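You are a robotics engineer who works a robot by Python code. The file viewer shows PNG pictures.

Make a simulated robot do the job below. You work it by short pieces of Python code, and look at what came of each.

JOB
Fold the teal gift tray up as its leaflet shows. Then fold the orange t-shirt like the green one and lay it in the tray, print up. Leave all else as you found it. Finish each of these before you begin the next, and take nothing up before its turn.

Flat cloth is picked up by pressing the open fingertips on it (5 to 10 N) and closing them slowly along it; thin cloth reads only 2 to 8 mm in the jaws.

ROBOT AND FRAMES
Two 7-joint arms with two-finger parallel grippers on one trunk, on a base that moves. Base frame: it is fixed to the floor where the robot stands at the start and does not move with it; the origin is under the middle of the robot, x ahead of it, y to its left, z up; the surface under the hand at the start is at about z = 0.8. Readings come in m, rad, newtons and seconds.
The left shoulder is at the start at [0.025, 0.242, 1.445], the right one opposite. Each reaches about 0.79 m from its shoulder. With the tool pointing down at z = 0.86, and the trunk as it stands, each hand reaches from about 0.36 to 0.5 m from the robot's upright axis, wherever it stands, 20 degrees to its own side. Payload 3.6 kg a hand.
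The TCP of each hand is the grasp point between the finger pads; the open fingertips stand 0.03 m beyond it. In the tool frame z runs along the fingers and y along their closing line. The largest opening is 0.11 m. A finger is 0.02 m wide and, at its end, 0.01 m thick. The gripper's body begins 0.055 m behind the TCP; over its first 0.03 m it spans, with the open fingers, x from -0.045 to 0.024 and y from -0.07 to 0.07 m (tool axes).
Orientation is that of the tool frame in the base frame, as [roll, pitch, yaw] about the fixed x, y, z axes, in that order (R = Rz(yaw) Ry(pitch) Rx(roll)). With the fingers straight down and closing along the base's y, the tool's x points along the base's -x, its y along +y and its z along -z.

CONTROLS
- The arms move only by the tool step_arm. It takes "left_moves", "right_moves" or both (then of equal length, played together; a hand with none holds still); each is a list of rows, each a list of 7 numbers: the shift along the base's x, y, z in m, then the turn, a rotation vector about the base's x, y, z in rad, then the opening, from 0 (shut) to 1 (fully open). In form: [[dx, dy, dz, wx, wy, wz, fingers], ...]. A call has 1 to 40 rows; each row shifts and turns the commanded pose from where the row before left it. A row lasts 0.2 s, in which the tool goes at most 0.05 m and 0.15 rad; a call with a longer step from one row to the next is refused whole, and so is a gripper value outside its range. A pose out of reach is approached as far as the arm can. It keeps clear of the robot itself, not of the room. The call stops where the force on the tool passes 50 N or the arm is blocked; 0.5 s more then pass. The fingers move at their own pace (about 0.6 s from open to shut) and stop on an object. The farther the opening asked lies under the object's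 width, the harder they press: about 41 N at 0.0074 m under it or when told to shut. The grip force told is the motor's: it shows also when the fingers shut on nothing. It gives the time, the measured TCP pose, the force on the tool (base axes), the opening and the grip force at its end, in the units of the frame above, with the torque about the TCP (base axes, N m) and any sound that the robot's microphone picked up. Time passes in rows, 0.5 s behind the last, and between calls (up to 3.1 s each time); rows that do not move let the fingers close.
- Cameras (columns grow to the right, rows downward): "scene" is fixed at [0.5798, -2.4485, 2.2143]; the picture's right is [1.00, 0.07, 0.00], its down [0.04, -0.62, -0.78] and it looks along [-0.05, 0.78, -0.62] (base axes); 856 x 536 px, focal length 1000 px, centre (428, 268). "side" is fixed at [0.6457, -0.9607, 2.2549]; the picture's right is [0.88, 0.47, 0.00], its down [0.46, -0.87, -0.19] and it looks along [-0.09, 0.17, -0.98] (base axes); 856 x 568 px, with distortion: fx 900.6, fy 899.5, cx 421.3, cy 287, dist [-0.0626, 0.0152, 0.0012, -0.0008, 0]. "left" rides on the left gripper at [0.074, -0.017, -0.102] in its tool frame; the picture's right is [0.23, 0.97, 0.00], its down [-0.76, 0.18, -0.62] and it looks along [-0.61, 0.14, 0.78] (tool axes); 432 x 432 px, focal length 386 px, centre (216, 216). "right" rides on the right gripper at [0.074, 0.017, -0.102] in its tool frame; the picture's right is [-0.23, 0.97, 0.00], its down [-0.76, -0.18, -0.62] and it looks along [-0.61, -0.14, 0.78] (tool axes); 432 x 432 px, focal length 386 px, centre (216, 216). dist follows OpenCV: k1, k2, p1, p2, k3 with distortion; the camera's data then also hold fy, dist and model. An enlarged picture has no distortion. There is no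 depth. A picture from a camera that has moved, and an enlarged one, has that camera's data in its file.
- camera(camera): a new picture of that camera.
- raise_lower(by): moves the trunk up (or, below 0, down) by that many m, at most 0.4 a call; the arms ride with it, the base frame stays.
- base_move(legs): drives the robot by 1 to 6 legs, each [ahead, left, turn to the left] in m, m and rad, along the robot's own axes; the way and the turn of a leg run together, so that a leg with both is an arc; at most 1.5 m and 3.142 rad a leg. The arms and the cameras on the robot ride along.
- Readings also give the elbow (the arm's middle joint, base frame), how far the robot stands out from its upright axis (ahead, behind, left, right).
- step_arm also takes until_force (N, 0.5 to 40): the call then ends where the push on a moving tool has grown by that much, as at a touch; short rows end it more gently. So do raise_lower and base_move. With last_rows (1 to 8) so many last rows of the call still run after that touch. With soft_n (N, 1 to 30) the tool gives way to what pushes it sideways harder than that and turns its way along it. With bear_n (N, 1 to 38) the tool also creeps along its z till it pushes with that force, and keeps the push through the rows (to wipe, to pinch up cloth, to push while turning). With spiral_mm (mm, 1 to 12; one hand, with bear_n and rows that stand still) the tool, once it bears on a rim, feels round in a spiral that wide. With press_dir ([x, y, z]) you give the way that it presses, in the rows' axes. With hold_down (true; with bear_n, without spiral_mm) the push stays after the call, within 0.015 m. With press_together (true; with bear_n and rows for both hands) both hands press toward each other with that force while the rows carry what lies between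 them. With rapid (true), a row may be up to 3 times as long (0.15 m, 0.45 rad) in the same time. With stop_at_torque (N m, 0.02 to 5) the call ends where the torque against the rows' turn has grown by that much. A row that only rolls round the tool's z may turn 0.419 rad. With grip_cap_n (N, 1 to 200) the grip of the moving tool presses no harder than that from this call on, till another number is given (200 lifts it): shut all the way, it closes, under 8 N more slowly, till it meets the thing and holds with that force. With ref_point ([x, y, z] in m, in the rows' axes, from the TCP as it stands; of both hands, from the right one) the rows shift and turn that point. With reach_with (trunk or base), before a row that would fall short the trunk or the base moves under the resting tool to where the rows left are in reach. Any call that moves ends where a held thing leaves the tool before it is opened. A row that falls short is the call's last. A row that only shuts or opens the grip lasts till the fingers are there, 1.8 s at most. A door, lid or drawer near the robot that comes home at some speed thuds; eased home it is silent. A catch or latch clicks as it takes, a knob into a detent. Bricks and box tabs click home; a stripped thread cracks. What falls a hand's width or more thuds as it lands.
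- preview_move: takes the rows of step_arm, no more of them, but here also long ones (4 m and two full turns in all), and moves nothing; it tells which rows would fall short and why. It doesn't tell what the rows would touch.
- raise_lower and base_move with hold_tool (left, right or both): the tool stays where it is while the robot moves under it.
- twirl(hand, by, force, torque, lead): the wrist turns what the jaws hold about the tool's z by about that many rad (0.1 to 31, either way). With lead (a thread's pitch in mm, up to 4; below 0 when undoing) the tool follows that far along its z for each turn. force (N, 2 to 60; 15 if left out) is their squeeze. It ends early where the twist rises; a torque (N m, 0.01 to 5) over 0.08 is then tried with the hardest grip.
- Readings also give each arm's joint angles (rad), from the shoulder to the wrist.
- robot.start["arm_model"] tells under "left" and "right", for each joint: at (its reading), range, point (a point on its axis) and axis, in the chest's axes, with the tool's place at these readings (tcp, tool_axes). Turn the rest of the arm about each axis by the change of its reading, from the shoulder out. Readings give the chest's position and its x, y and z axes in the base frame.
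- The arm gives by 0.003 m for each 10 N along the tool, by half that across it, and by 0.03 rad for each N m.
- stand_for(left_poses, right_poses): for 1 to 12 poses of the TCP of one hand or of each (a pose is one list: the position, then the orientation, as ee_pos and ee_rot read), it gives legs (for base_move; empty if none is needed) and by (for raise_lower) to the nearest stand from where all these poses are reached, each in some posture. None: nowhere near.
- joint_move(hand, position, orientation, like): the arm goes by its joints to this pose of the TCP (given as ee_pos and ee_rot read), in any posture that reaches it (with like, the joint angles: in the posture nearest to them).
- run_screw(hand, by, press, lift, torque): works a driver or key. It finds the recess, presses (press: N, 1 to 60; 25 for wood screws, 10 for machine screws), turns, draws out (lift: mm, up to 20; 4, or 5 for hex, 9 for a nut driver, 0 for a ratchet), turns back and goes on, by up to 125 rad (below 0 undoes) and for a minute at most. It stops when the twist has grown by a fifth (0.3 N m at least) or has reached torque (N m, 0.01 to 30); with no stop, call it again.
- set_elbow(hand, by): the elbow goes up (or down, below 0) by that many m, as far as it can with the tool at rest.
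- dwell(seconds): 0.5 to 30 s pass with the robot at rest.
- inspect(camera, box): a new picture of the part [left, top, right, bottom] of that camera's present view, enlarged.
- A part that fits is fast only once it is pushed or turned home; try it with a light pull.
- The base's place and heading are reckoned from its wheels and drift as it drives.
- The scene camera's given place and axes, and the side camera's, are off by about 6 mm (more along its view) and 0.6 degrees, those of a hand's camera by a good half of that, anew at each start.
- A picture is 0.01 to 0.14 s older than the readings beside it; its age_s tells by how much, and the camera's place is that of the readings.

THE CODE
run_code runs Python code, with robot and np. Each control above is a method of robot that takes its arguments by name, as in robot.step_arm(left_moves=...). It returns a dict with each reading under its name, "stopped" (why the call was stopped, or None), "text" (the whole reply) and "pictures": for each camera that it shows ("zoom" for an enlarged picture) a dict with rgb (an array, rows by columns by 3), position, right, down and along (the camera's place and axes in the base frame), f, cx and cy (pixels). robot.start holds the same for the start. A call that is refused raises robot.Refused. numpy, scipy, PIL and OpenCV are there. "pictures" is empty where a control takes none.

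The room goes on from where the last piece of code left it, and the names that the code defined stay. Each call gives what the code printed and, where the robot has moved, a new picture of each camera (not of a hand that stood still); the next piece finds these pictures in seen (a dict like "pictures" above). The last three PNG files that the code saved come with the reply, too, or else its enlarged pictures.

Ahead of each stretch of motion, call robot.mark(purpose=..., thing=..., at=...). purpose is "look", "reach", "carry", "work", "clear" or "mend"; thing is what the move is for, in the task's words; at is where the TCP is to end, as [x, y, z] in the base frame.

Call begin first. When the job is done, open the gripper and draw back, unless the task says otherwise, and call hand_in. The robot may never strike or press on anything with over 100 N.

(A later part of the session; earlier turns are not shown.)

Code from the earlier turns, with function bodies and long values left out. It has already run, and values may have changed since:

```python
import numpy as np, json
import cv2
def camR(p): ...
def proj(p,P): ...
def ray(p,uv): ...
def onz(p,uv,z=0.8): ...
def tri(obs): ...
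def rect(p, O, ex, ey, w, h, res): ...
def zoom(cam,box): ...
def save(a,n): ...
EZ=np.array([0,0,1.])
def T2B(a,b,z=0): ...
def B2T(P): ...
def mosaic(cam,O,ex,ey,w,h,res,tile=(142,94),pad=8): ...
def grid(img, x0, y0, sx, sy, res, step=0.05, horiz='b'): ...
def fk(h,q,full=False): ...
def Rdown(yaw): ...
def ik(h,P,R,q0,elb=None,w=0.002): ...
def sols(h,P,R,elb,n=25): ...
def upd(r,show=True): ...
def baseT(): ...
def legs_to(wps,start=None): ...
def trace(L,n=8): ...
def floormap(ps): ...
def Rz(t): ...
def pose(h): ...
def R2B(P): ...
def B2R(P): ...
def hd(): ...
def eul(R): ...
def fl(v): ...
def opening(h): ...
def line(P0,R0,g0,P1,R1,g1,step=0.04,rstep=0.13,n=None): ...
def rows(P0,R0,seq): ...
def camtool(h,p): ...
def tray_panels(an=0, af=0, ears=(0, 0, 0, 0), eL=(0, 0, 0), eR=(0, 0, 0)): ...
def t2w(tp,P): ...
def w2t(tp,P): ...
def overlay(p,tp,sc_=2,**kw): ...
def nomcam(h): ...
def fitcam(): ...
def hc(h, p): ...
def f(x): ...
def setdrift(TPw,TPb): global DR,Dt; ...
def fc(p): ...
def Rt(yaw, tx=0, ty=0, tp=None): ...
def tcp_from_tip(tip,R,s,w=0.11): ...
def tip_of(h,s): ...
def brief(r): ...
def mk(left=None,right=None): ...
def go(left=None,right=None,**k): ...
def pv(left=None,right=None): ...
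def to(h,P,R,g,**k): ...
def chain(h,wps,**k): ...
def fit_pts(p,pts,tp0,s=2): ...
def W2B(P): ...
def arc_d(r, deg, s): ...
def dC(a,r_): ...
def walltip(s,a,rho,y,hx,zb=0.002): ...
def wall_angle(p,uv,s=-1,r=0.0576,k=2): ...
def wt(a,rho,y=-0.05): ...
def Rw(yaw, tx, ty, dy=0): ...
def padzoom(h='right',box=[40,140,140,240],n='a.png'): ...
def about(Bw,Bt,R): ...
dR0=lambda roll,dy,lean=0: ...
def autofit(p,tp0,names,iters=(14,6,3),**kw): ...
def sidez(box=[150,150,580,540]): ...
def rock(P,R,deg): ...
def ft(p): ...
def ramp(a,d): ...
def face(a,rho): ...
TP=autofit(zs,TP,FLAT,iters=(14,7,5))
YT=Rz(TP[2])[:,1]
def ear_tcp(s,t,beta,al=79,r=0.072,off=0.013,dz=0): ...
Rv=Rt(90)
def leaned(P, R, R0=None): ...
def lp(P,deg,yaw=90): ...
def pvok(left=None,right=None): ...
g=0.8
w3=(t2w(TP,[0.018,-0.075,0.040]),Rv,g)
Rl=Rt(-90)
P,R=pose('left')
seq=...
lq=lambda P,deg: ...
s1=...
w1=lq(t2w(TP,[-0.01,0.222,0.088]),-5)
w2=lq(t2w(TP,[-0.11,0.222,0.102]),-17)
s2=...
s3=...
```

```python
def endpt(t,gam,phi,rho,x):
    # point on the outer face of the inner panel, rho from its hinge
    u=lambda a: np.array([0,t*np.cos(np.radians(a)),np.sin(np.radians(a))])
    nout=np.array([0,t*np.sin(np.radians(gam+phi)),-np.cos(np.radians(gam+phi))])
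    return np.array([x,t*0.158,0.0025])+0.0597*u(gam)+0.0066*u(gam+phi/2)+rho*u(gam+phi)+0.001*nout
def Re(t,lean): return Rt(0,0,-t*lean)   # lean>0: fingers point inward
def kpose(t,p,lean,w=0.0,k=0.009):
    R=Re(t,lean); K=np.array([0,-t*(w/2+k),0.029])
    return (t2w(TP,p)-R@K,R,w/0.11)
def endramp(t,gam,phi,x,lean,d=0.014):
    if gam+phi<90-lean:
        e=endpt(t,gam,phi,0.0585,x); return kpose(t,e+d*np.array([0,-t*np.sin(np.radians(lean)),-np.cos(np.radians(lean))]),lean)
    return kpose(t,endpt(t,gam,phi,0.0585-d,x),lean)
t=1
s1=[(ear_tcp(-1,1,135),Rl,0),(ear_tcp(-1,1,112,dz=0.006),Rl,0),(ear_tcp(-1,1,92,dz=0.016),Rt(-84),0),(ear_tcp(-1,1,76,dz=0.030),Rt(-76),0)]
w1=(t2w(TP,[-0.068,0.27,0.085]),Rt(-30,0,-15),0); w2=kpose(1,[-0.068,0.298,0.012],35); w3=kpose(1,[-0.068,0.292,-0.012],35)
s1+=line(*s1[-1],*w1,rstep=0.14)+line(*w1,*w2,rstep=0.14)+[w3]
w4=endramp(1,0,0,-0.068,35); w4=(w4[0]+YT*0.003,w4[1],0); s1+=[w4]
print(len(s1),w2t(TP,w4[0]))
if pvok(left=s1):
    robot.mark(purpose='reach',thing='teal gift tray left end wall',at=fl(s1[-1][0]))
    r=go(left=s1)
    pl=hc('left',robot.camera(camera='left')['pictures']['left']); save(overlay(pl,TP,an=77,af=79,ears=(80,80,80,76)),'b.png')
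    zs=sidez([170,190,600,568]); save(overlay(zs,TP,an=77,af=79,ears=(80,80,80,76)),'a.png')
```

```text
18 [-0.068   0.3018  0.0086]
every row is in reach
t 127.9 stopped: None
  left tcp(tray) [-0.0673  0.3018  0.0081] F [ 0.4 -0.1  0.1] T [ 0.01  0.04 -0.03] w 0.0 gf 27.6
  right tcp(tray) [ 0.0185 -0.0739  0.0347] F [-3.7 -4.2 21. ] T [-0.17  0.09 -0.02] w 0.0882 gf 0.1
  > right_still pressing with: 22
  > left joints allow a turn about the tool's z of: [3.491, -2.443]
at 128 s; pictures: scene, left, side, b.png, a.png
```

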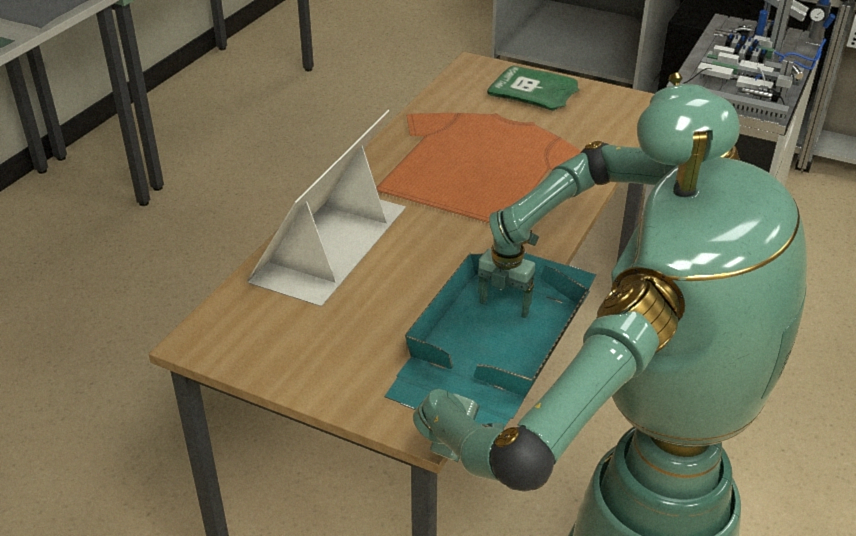

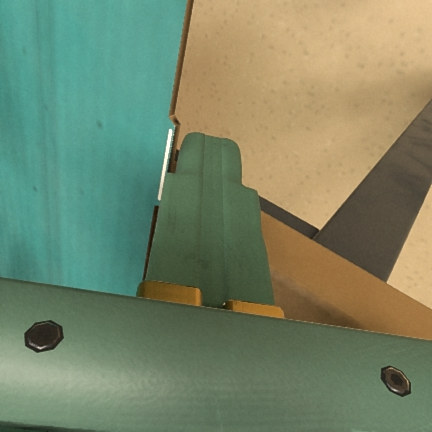

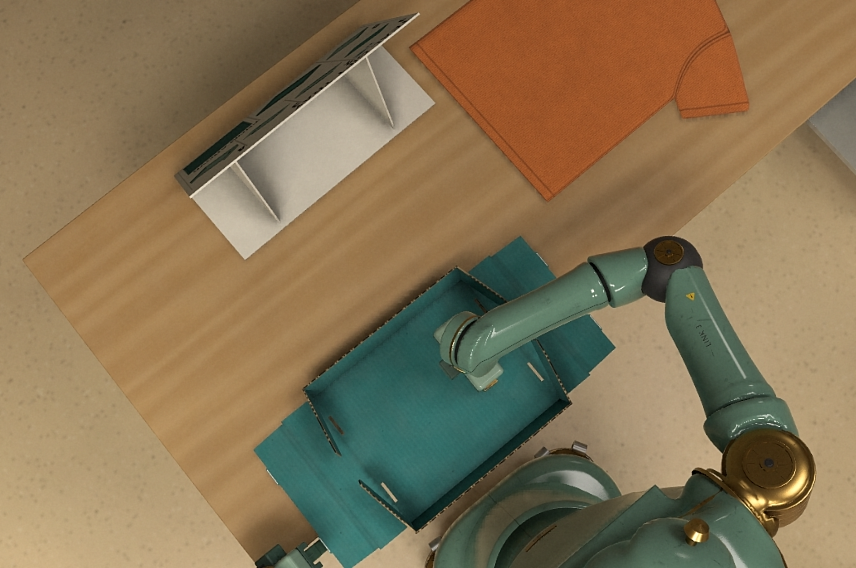

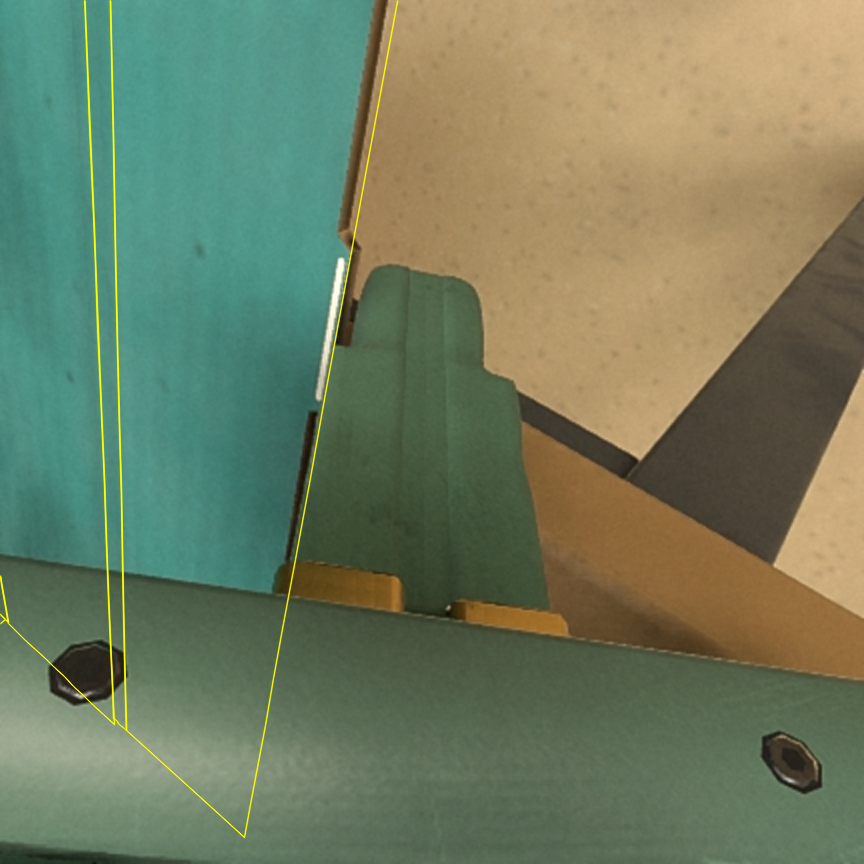

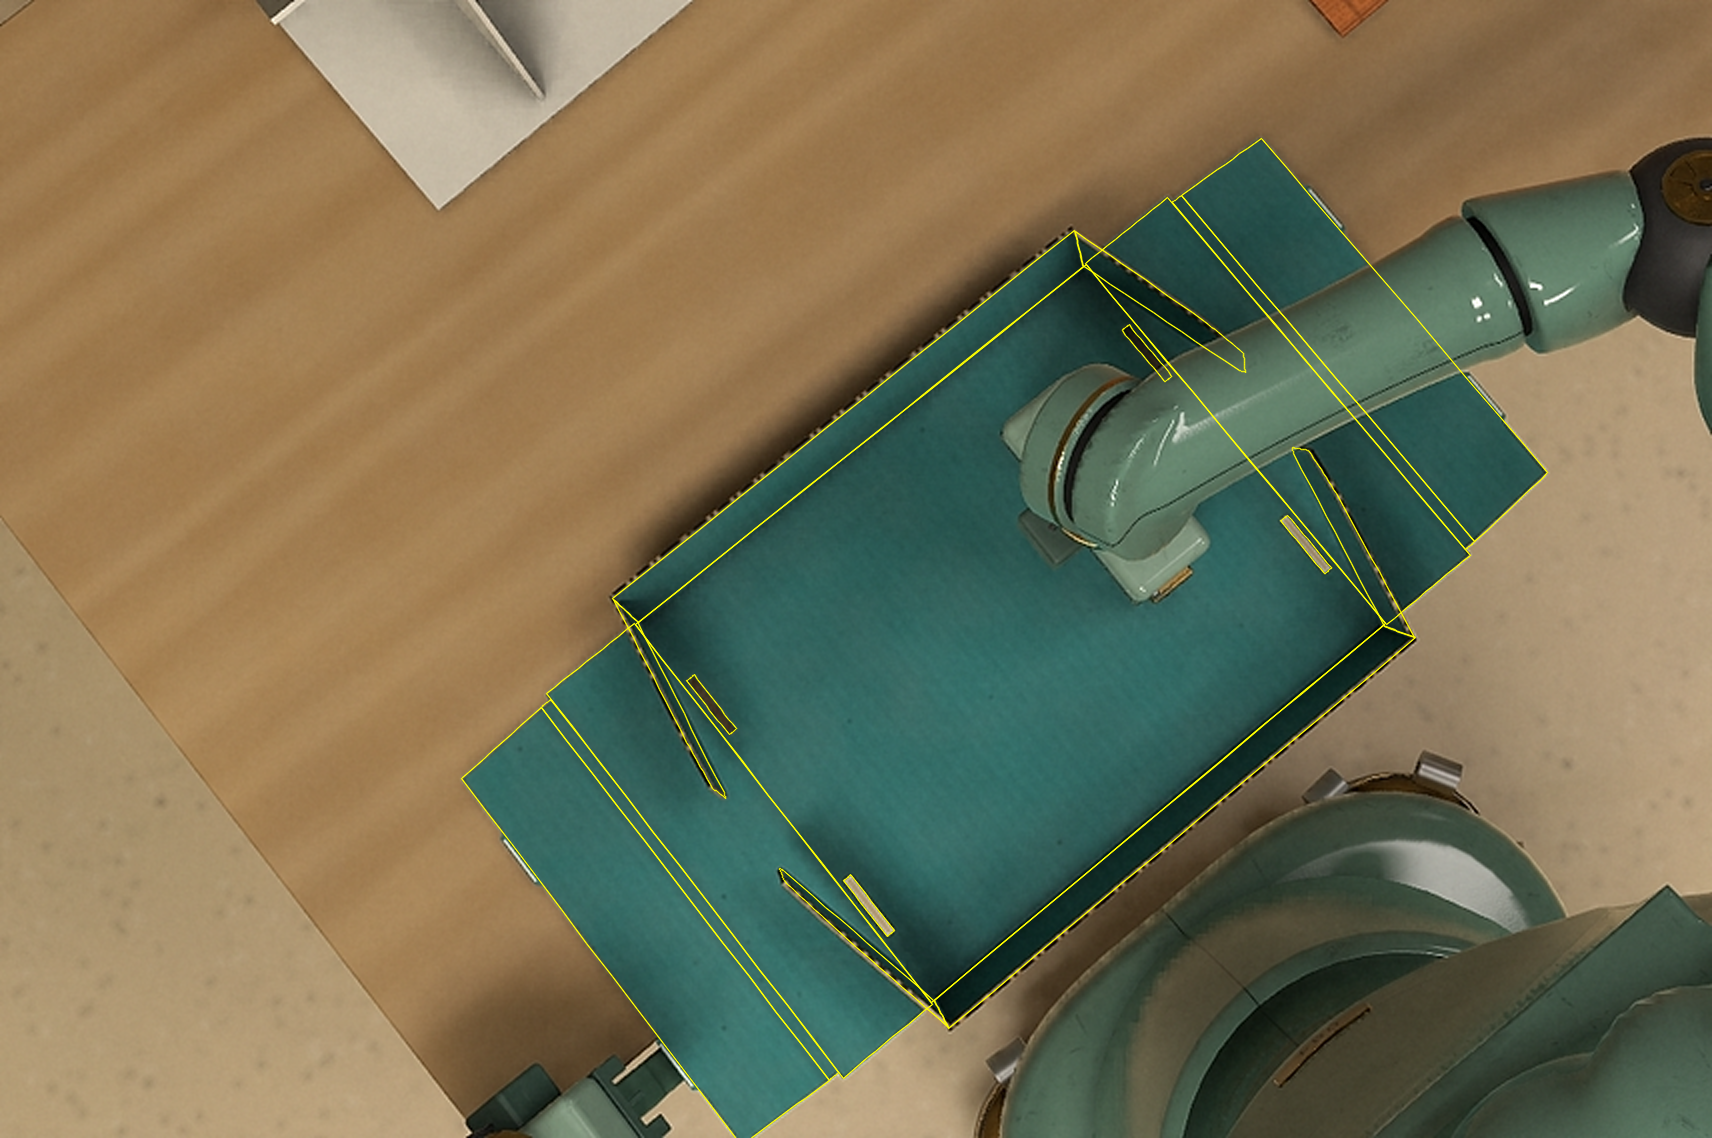

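```python
path=[(0,0,-.068,35),(4,3.5,-.068,35),(10,9,-.068,35),(17,15,-.068,35),(26,17,-.068,35),(37,15,-.068,35),(48,14,-.064,33),(59,14,-.054,28),(70,14,-.042,22),(80,14,-.030,16),(88,14,-.022,10)]
s1=[endramp(1,*p) for p in path]
if pvok(left=s1):
    robot.mark(purpose='work',thing='teal gift tray left end wall',at=fl(s1[-1][0]))
    r=go(left=s1)
    KW=dict(an=77,af=78,ears=(90,80,90,76),eL=(88,7,7))
    pl=hc('left',robot.camera(camera='left')['pictures']['left']); save(overlay(pl,TP,**KW),'b.png')
    zs=sidez([170,190,600,568]); save(overlay(zs,TP,**KW),'a.png')
    zc=fc(zoom('scene',[380,240,600,440])); save(overlay(zc,TP,**KW),'c.png')
```

```text
every row is in reach
t 130.6 stopped: None
  left tcp(tray) [-0.0223  0.1657  0.1399] F [-0.8  1.4 -0.4] T [ 0.03  0.08 -0.03] w 0.0 gf 28.2
  right tcp(tray) [ 0.0185 -0.0737  0.0347] F [-3.4 -5.4 23.3] T [-0.15  0.17  0.  ] w 0.0882 gf 0.1
  > right_still pressing with: 22
  > left joints allow a turn about the tool's z of: [5.411, -1.222]
at 131 s; pictures: scene, left, side, b.png, a.png, c.png
```

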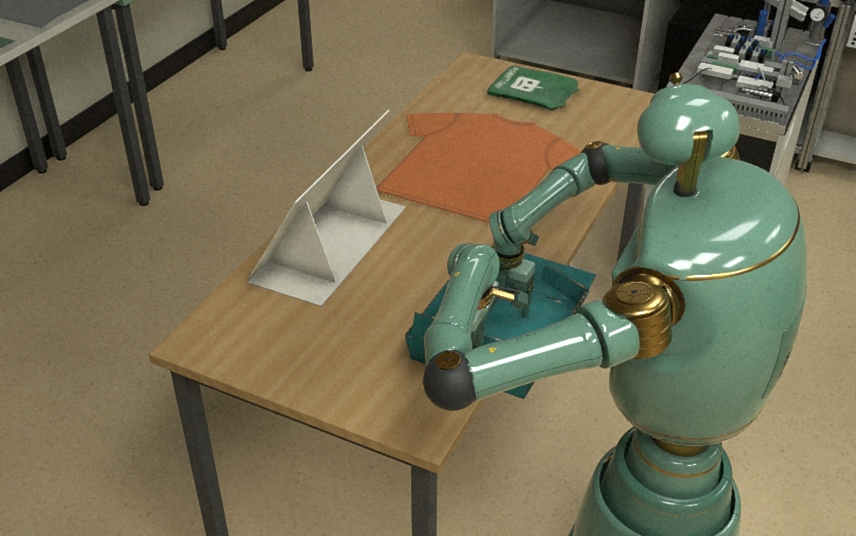

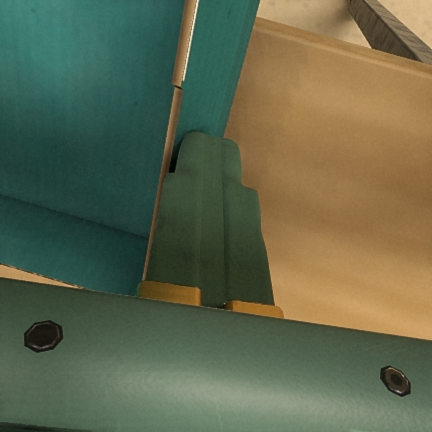

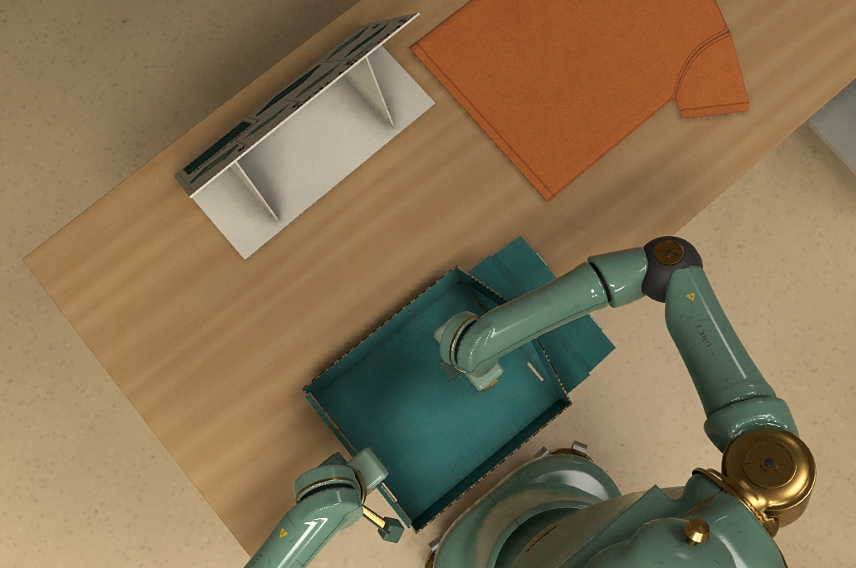

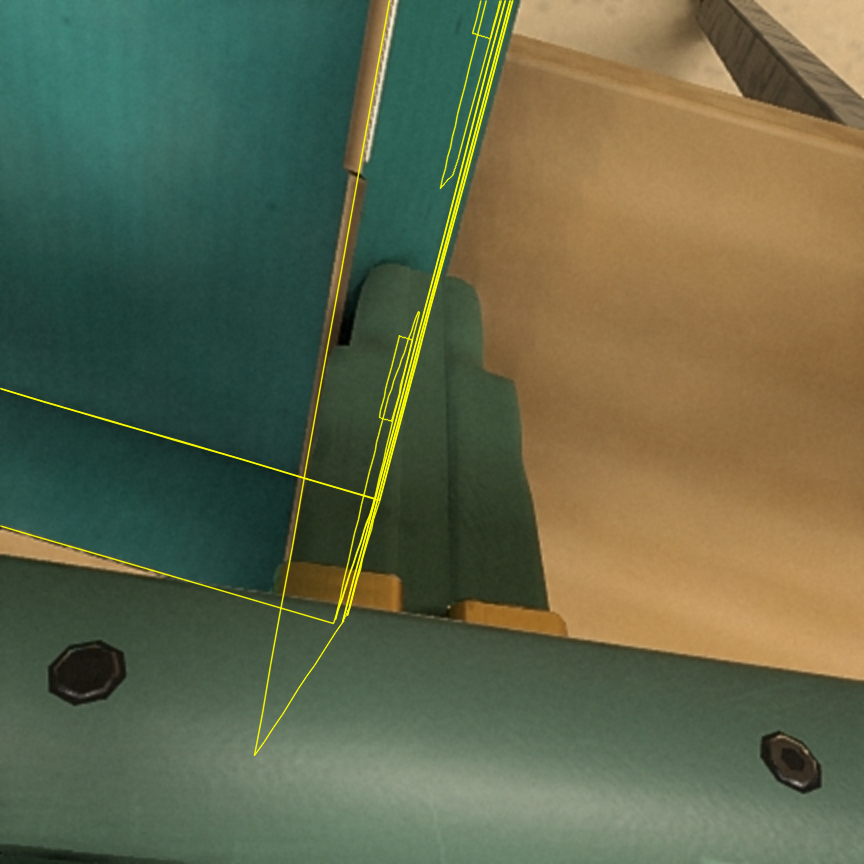

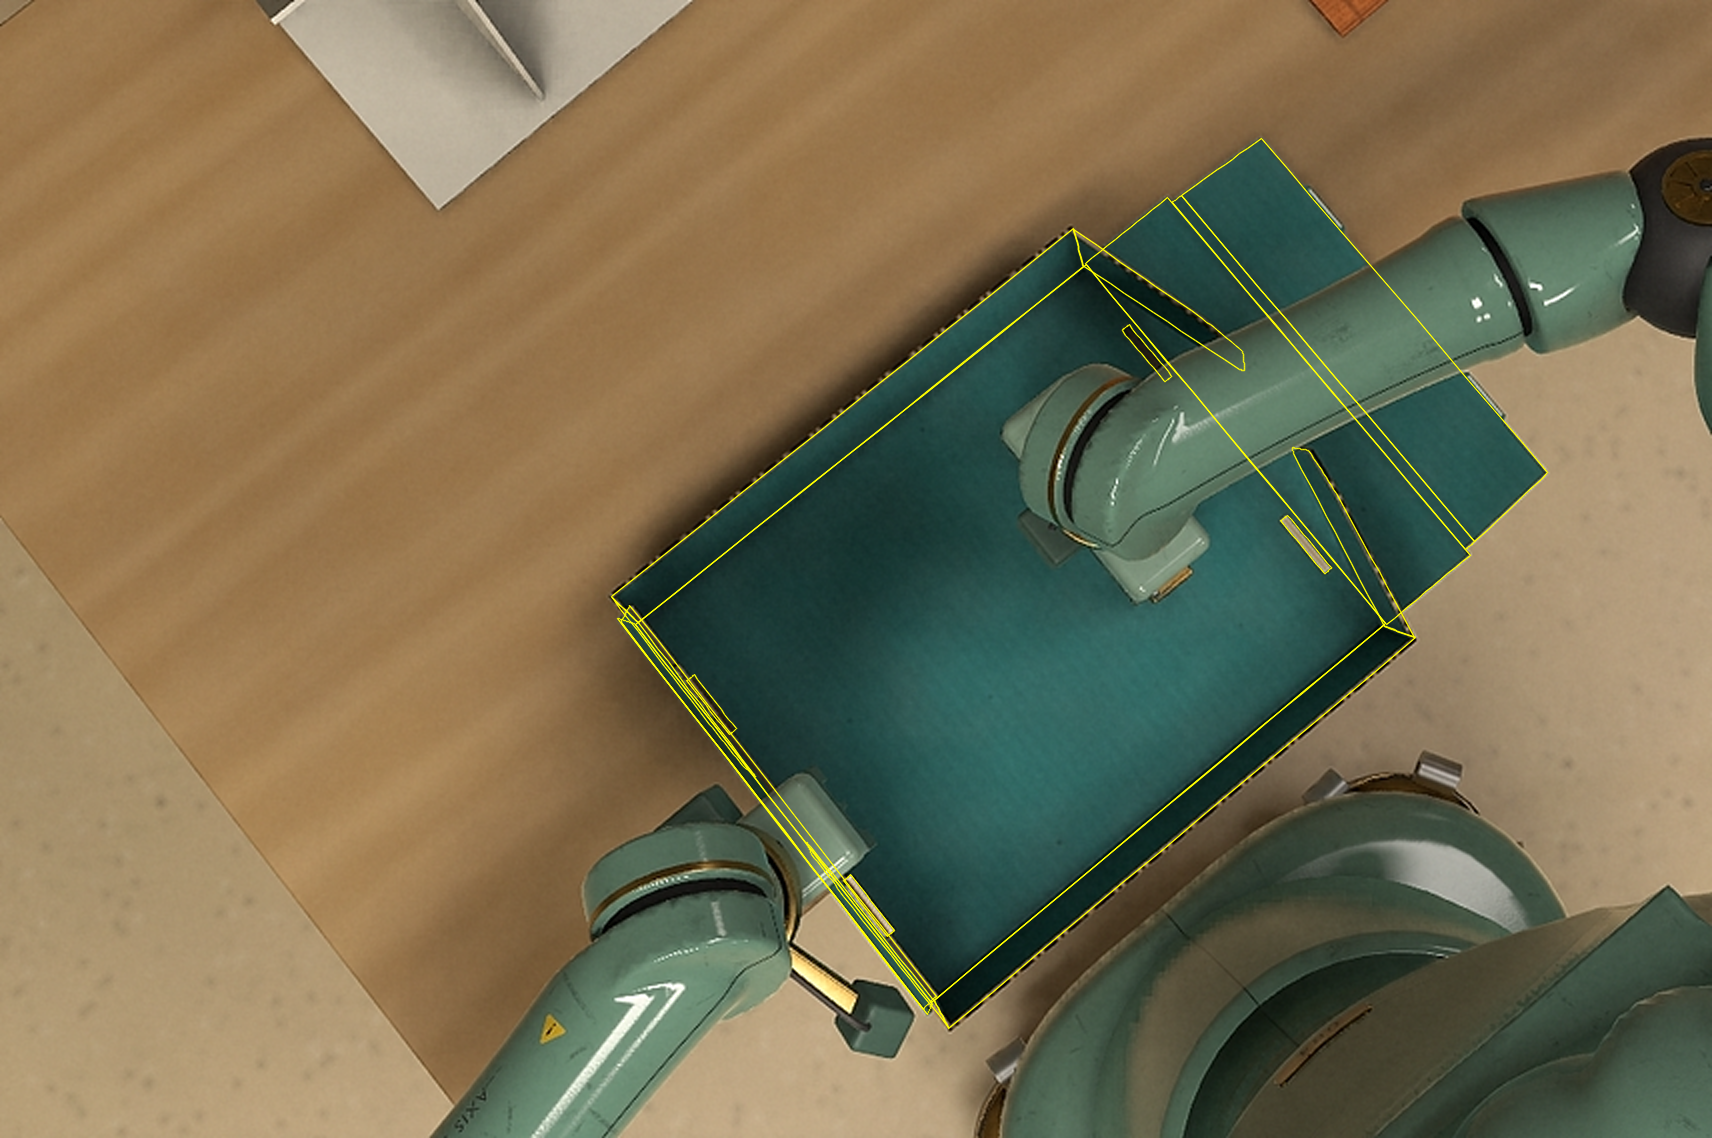

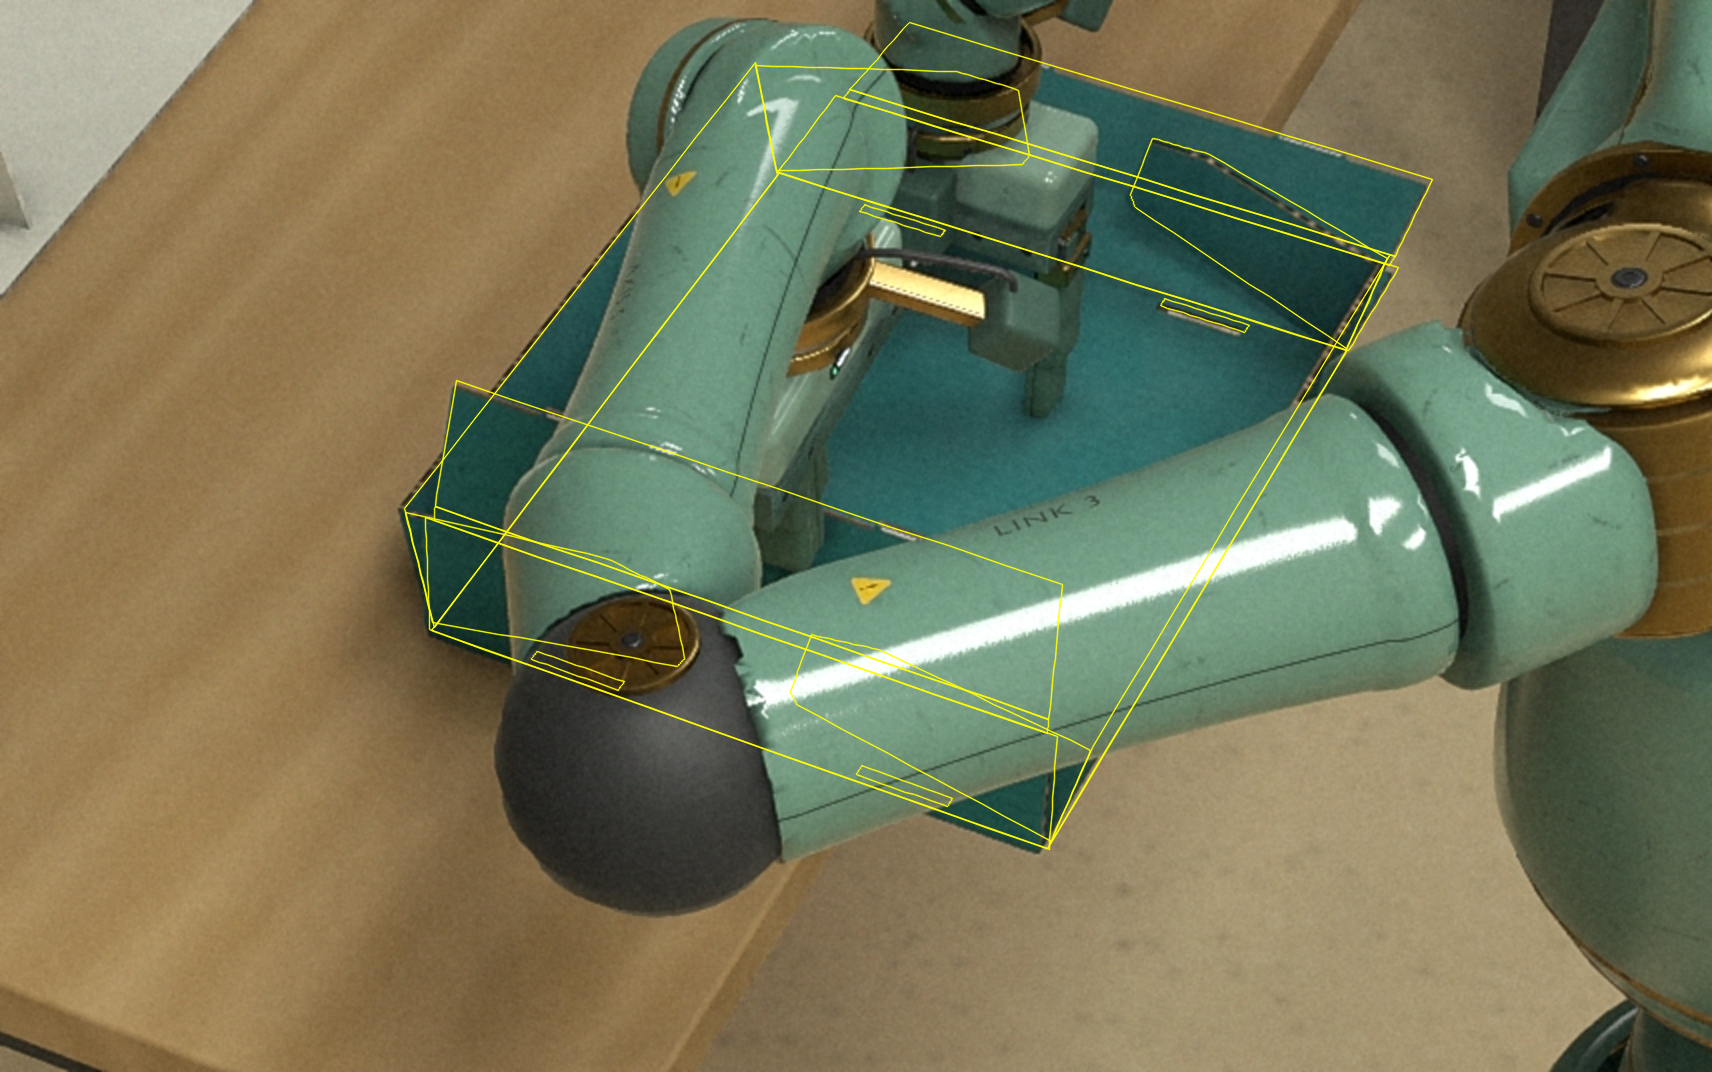

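```python
path=[(91,20,-.018,7),(92,30,-.015,4),(92,42,-.012,0)]
s1=[kpose(1,endpt(1,g_,p_,rho,x_),l_) for (g_,p_,x_,l_),rho in zip(path,(0.043,0.042,0.041))]
robot.mark(purpose='work',thing='teal gift tray left inner wall',at=fl(t2w(TP,[0,0.155,0.05])))
r=go(left=s1)
KW=dict(an=77,af=78,ears=(90,80,90,76),eL=(92,21,21))
pl=hc('left',robot.camera(camera='left')['pictures']['left']); save(overlay(pl,TP,**KW),'b.png')
zs=sidez([270,350,470,550]); save(np.vstack([cv2.resize(zs['rgb'],None,fx=1.3,fy=1.3),overlay(zs,TP,1.3,**KW)]),'a.png')
```

```text
t 131.5 stopped: None
  left tcp(tray) [-0.0132  0.1344  0.1288] F [-3.9  1.5  4.4] T [ 0.09  0.14 -0.05] w 0.0 gf 28.3
  right tcp(tray) [ 0.0185 -0.0737  0.0347] F [-1.7 -4.6 21.8] T [-0.19  0.27 -0.01] w 0.0882 gf 0.1
  > right_still pressing with: 22
  > left joints allow a turn about the tool's z of: [5.585, -1.047]
at 132 s; pictures: scene, left, side, b.png, a.png
```

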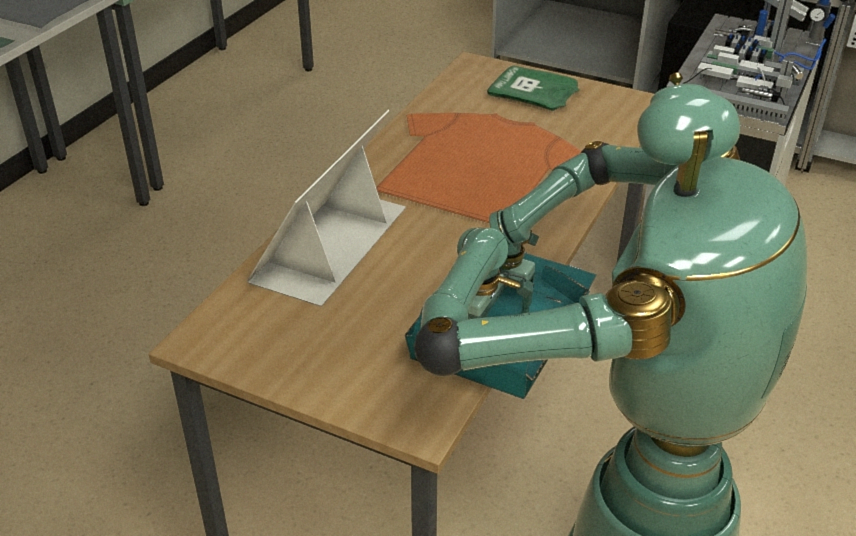

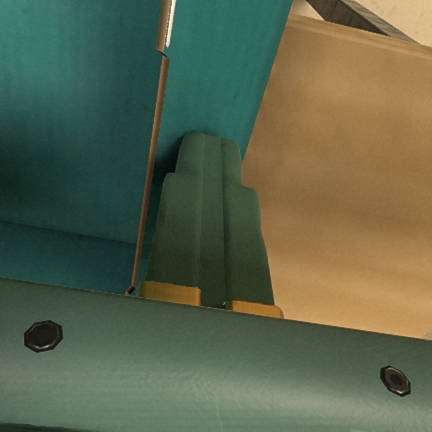

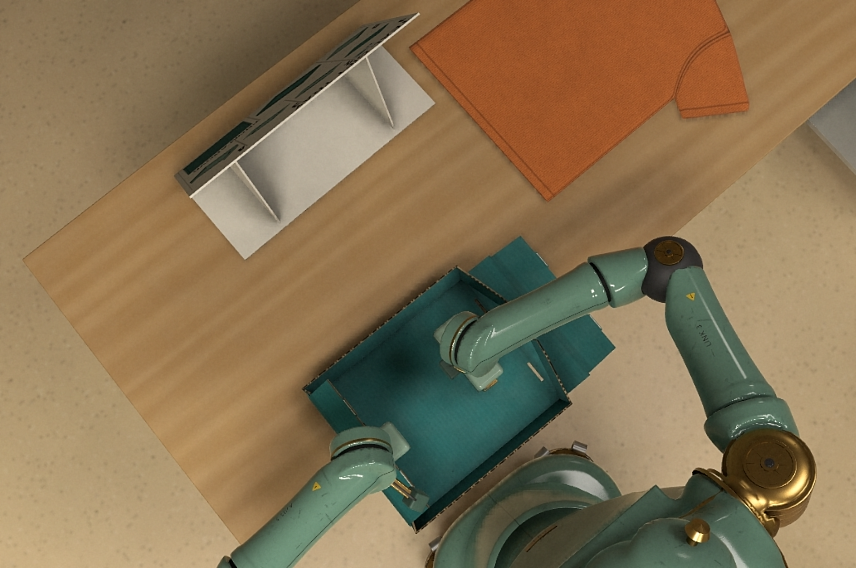

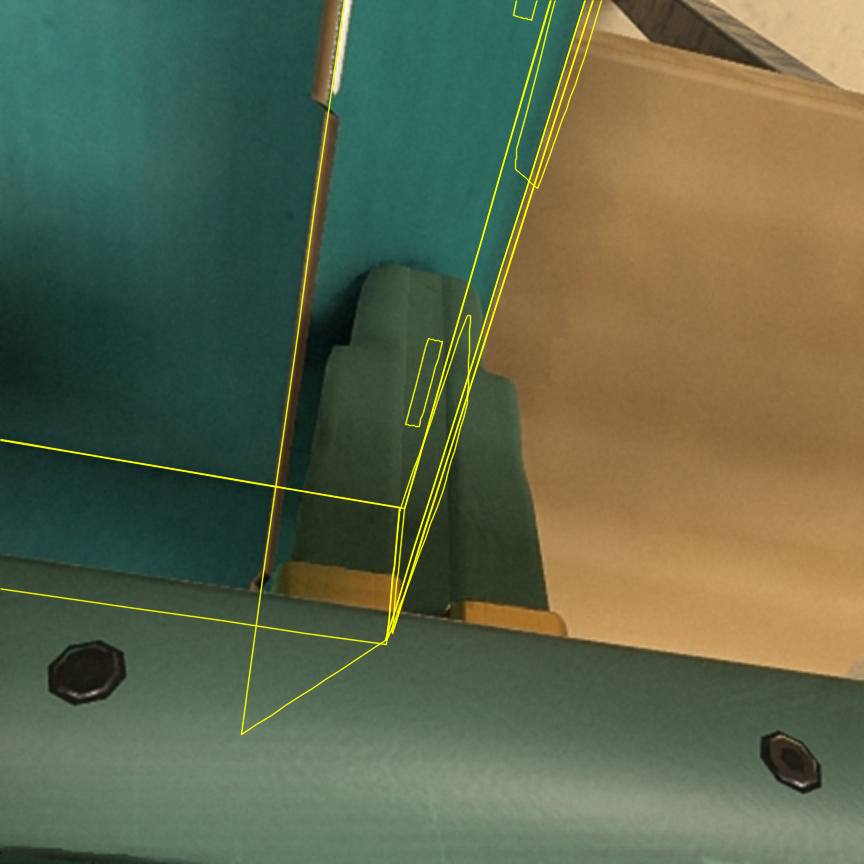

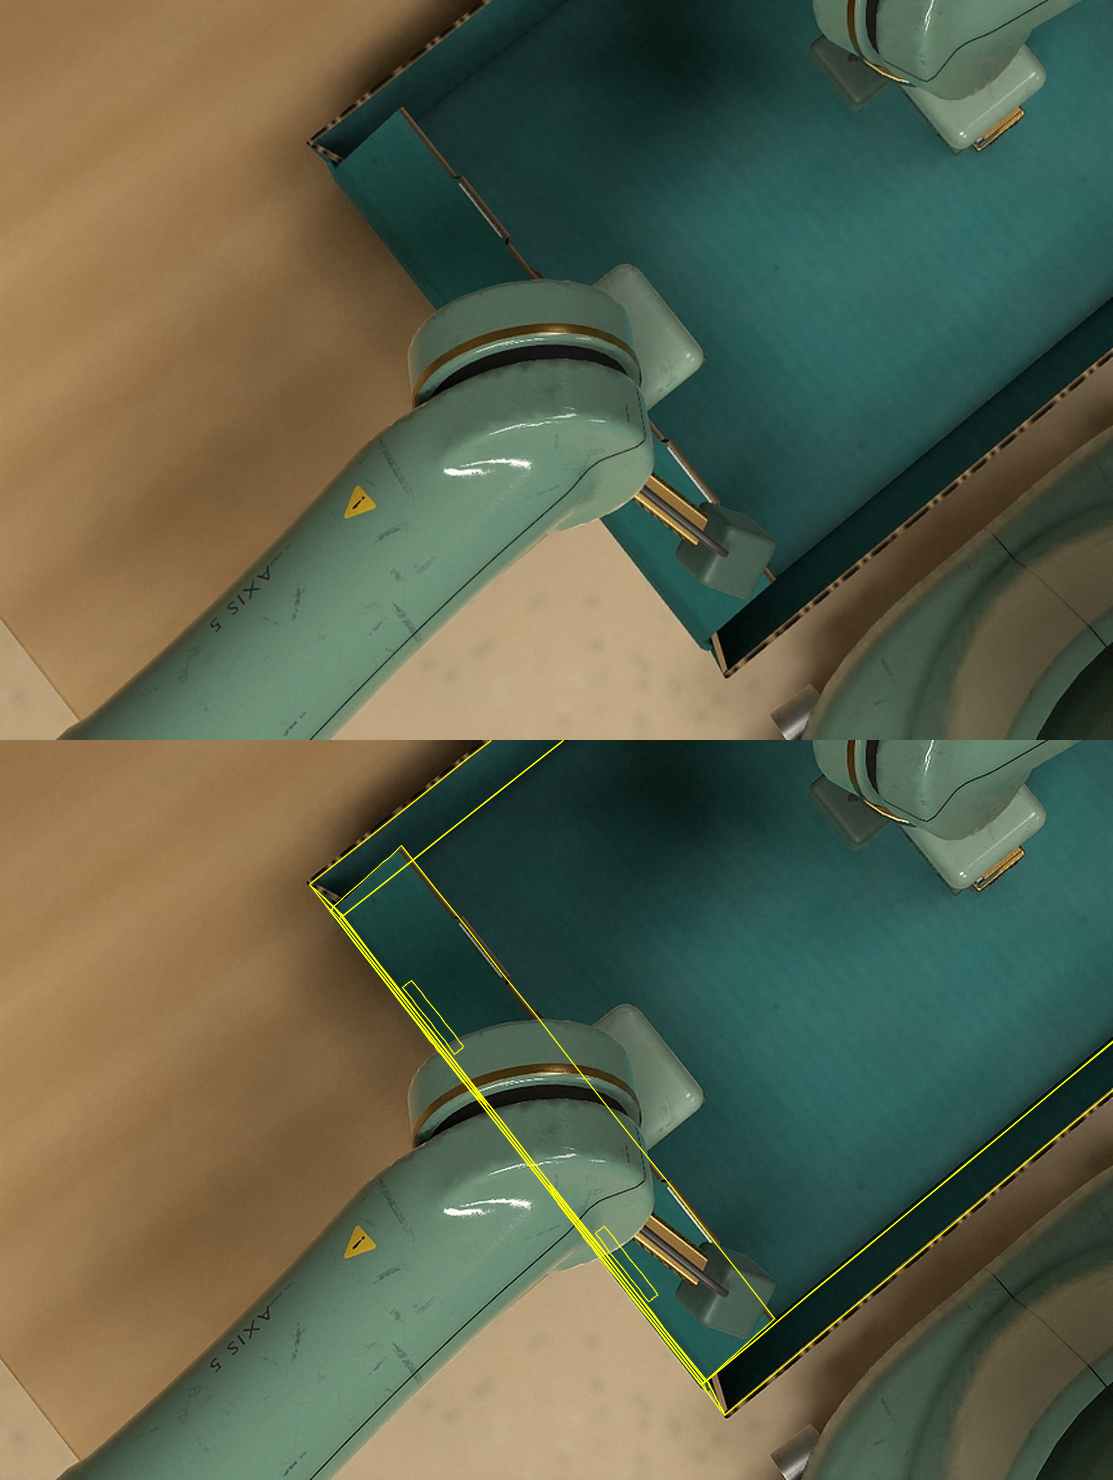

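```python
path=[(50,0.008),(58,0.016),(65,0.024),(72,0.032),(78,0.039),(84,0.046)]
s1=[kpose(1,endpt(1,91,p_,0.040,-0.012),0,w_) for p_,w_ in path]
r=go(left=s1); print(w2t(TP,tip_of('left',1)),w2t(TP,tip_of('left',-1)))
KW=dict(an=80,af=80,ears=(90,80,90,76),eL=(90,42,42))
pl=hc('left',robot.camera(camera='left')['pictures']['left']); save(overlay(pl,TP,**KW),'b.png')
zs=sidez([270,350,470,550]); save(np.vstack([cv2.resize(zs['rgb'],None,fx=1.3,fy=1.3),overlay(zs,TP,1.3,**KW)]),'a.png')
```

```text
t 133.2 stopped: None
  left tcp(tray) [-0.0104  0.1434  0.1018] F [-0.6 -1.7  5.3] T [-0.23  0.04 -0.04] w 0.0465 gf 1.2
  right tcp(tray) [ 0.0189 -0.074   0.0346] F [-2.6 -2.8 22.5] T [-0.17  0.18 -0.01] w 0.0882 gf 0.0
  > right_still pressing with: 22
  > left joints allow a turn about the tool's z of: [5.411, -1.047]
[-0.0103  0.1663  0.0714] [-0.0103  0.1198  0.0721]
at 133 s; pictures: scene, left, side, b.png, a.png
```

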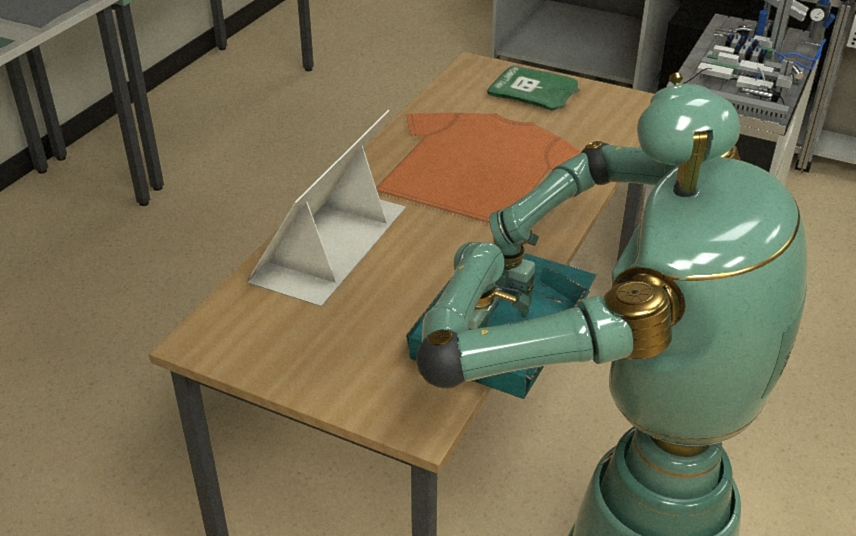

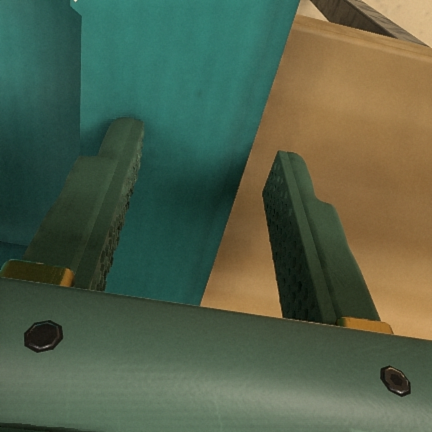

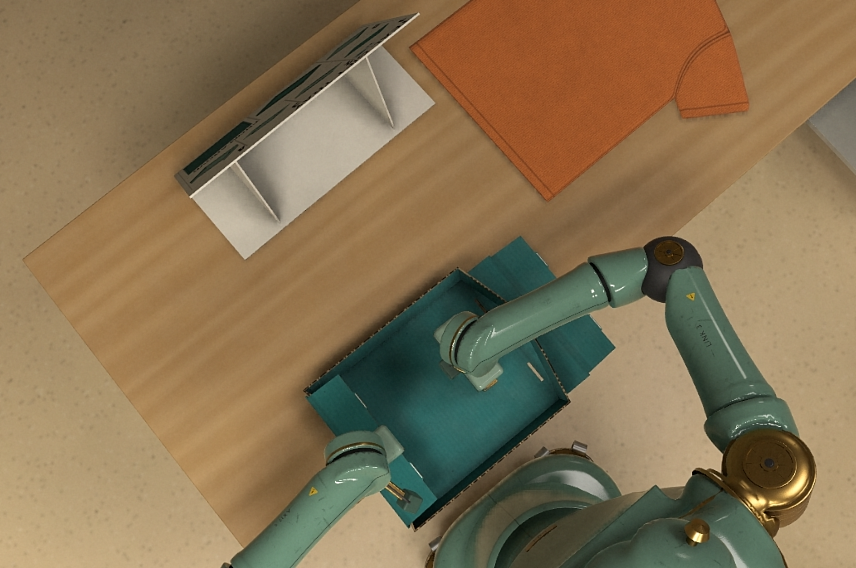

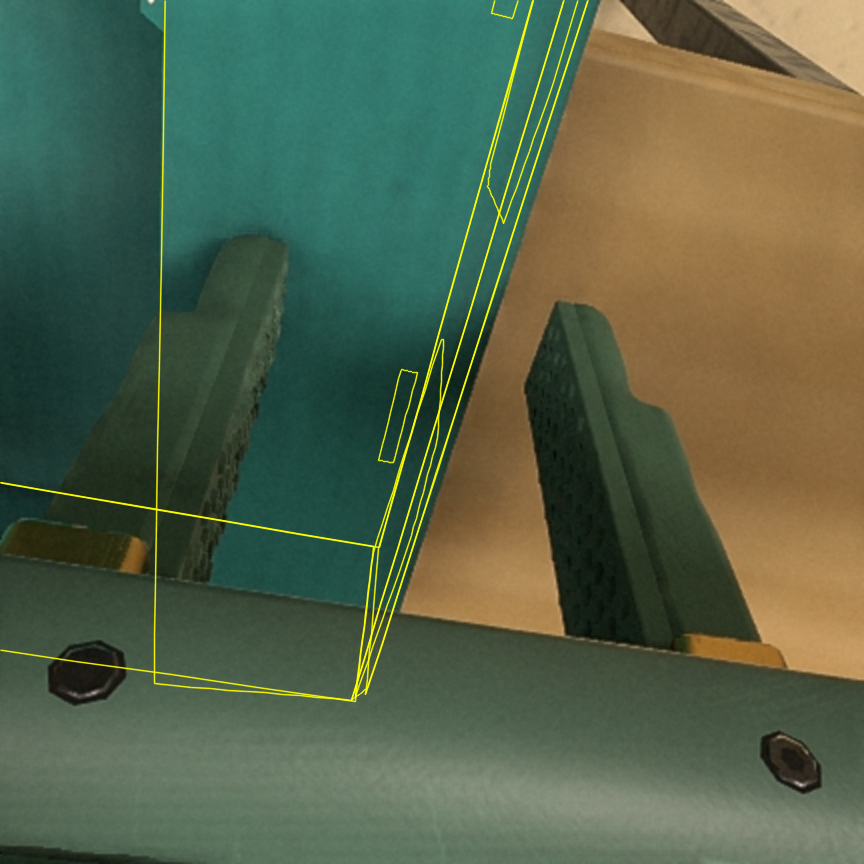

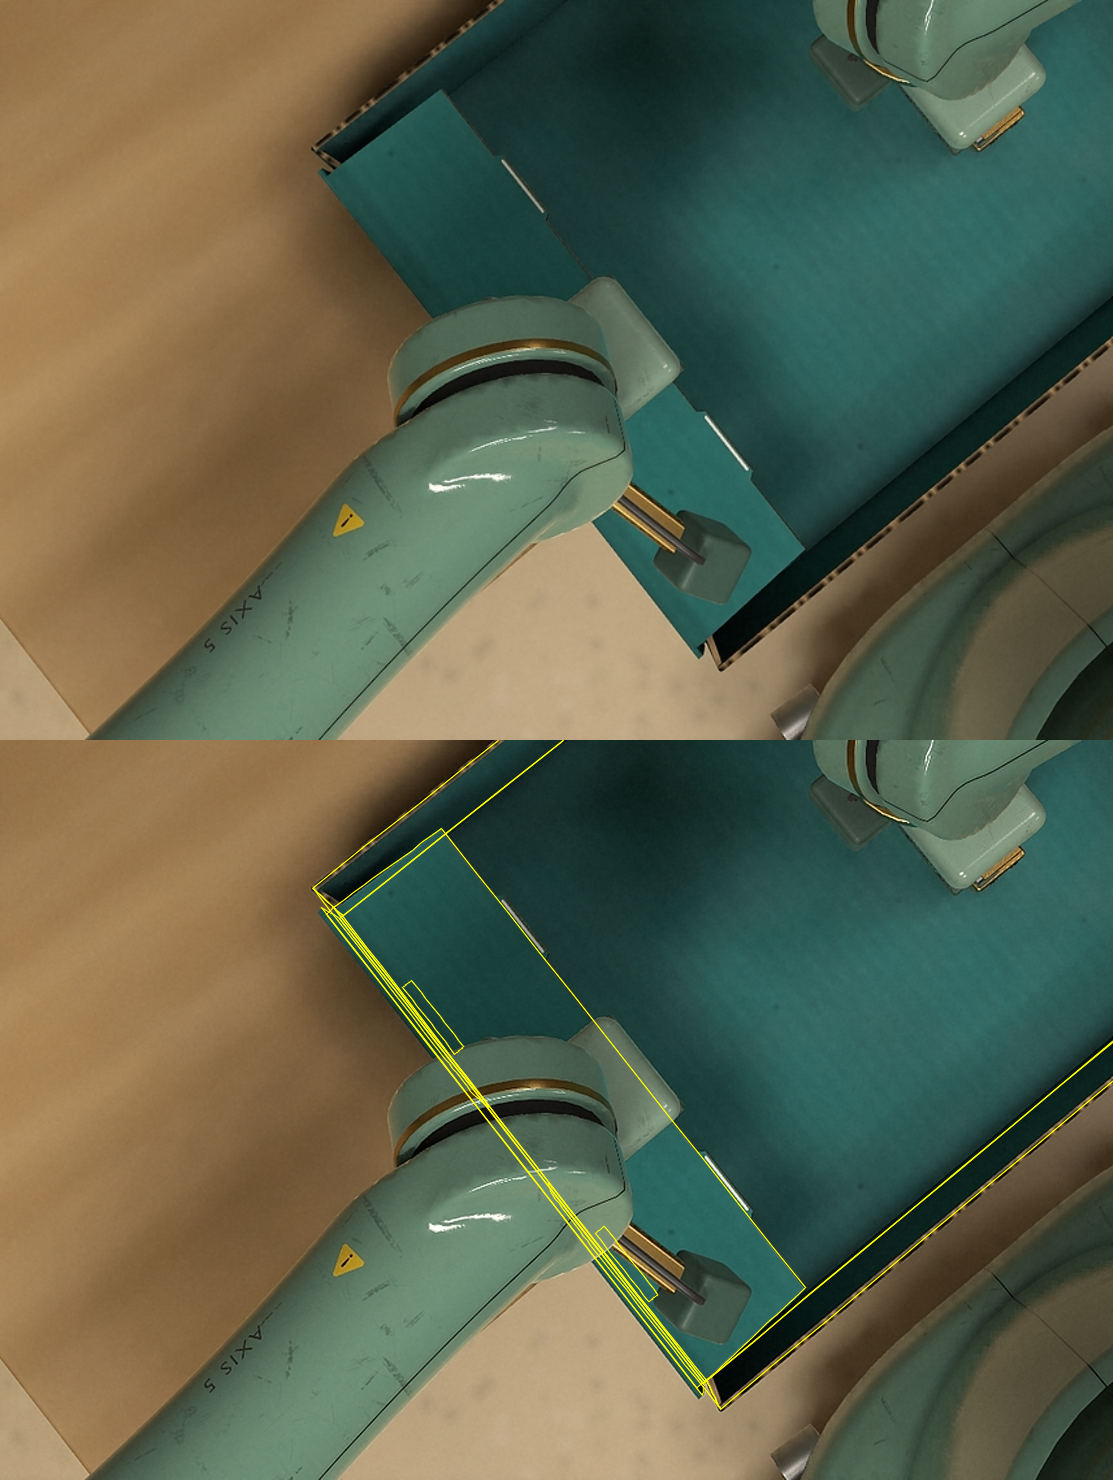

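```python
P,R=pose('left'); g=0.046/0.11
s1=[(t2w(TP,[-0.0104,y_,z_+0.03]),R,g) for y_,z_ in ((0.1434,0.064),(0.1425,0.056),(0.1405,0.048),(0.1395,0.040),(0.1395,0.032))]
r=go(left=s1,until_force=18); print(w2t(TP,tip_of('left',1)),w2t(TP,tip_of('left',-1)))
KW=dict(an=85,af=85,ears=(90,80,90,76),eL=(89,66,66))
pl=hc('left',robot.camera(camera='left')['pictures']['left']); save(overlay(pl,TP,**KW),'b.png')
zs=sidez([270,350,470,550]); save(np.vstack([cv2.resize(zs['rgb'],None,fx=1.3,fy=1.3),overlay(zs,TP,1.3,**KW)]),'a.png')
pr=hc('right',robot.camera(camera='right')['pictures']['right'])
```

```text
t 135.2 stopped: None
  left tcp(tray) [-0.0097  0.14    0.0624] F [ 0.5 -1.1  5.6] T [-0.15  0.06 -0.01] w 0.0465 gf 0.6
  right tcp(tray) [ 0.0189 -0.074   0.0346] F [-2.8 -2.8 22.5] T [-0.15  0.15 -0.01] w 0.0882 gf 0.0
  > right_still pressing with: 22
  > left joints allow a turn about the tool's z of: [5.061, -1.047]
[-0.0096  0.163   0.0322] [-0.0096  0.1165  0.0325]
at 135 s; pictures: scene, left, side, b.png, a.png
```

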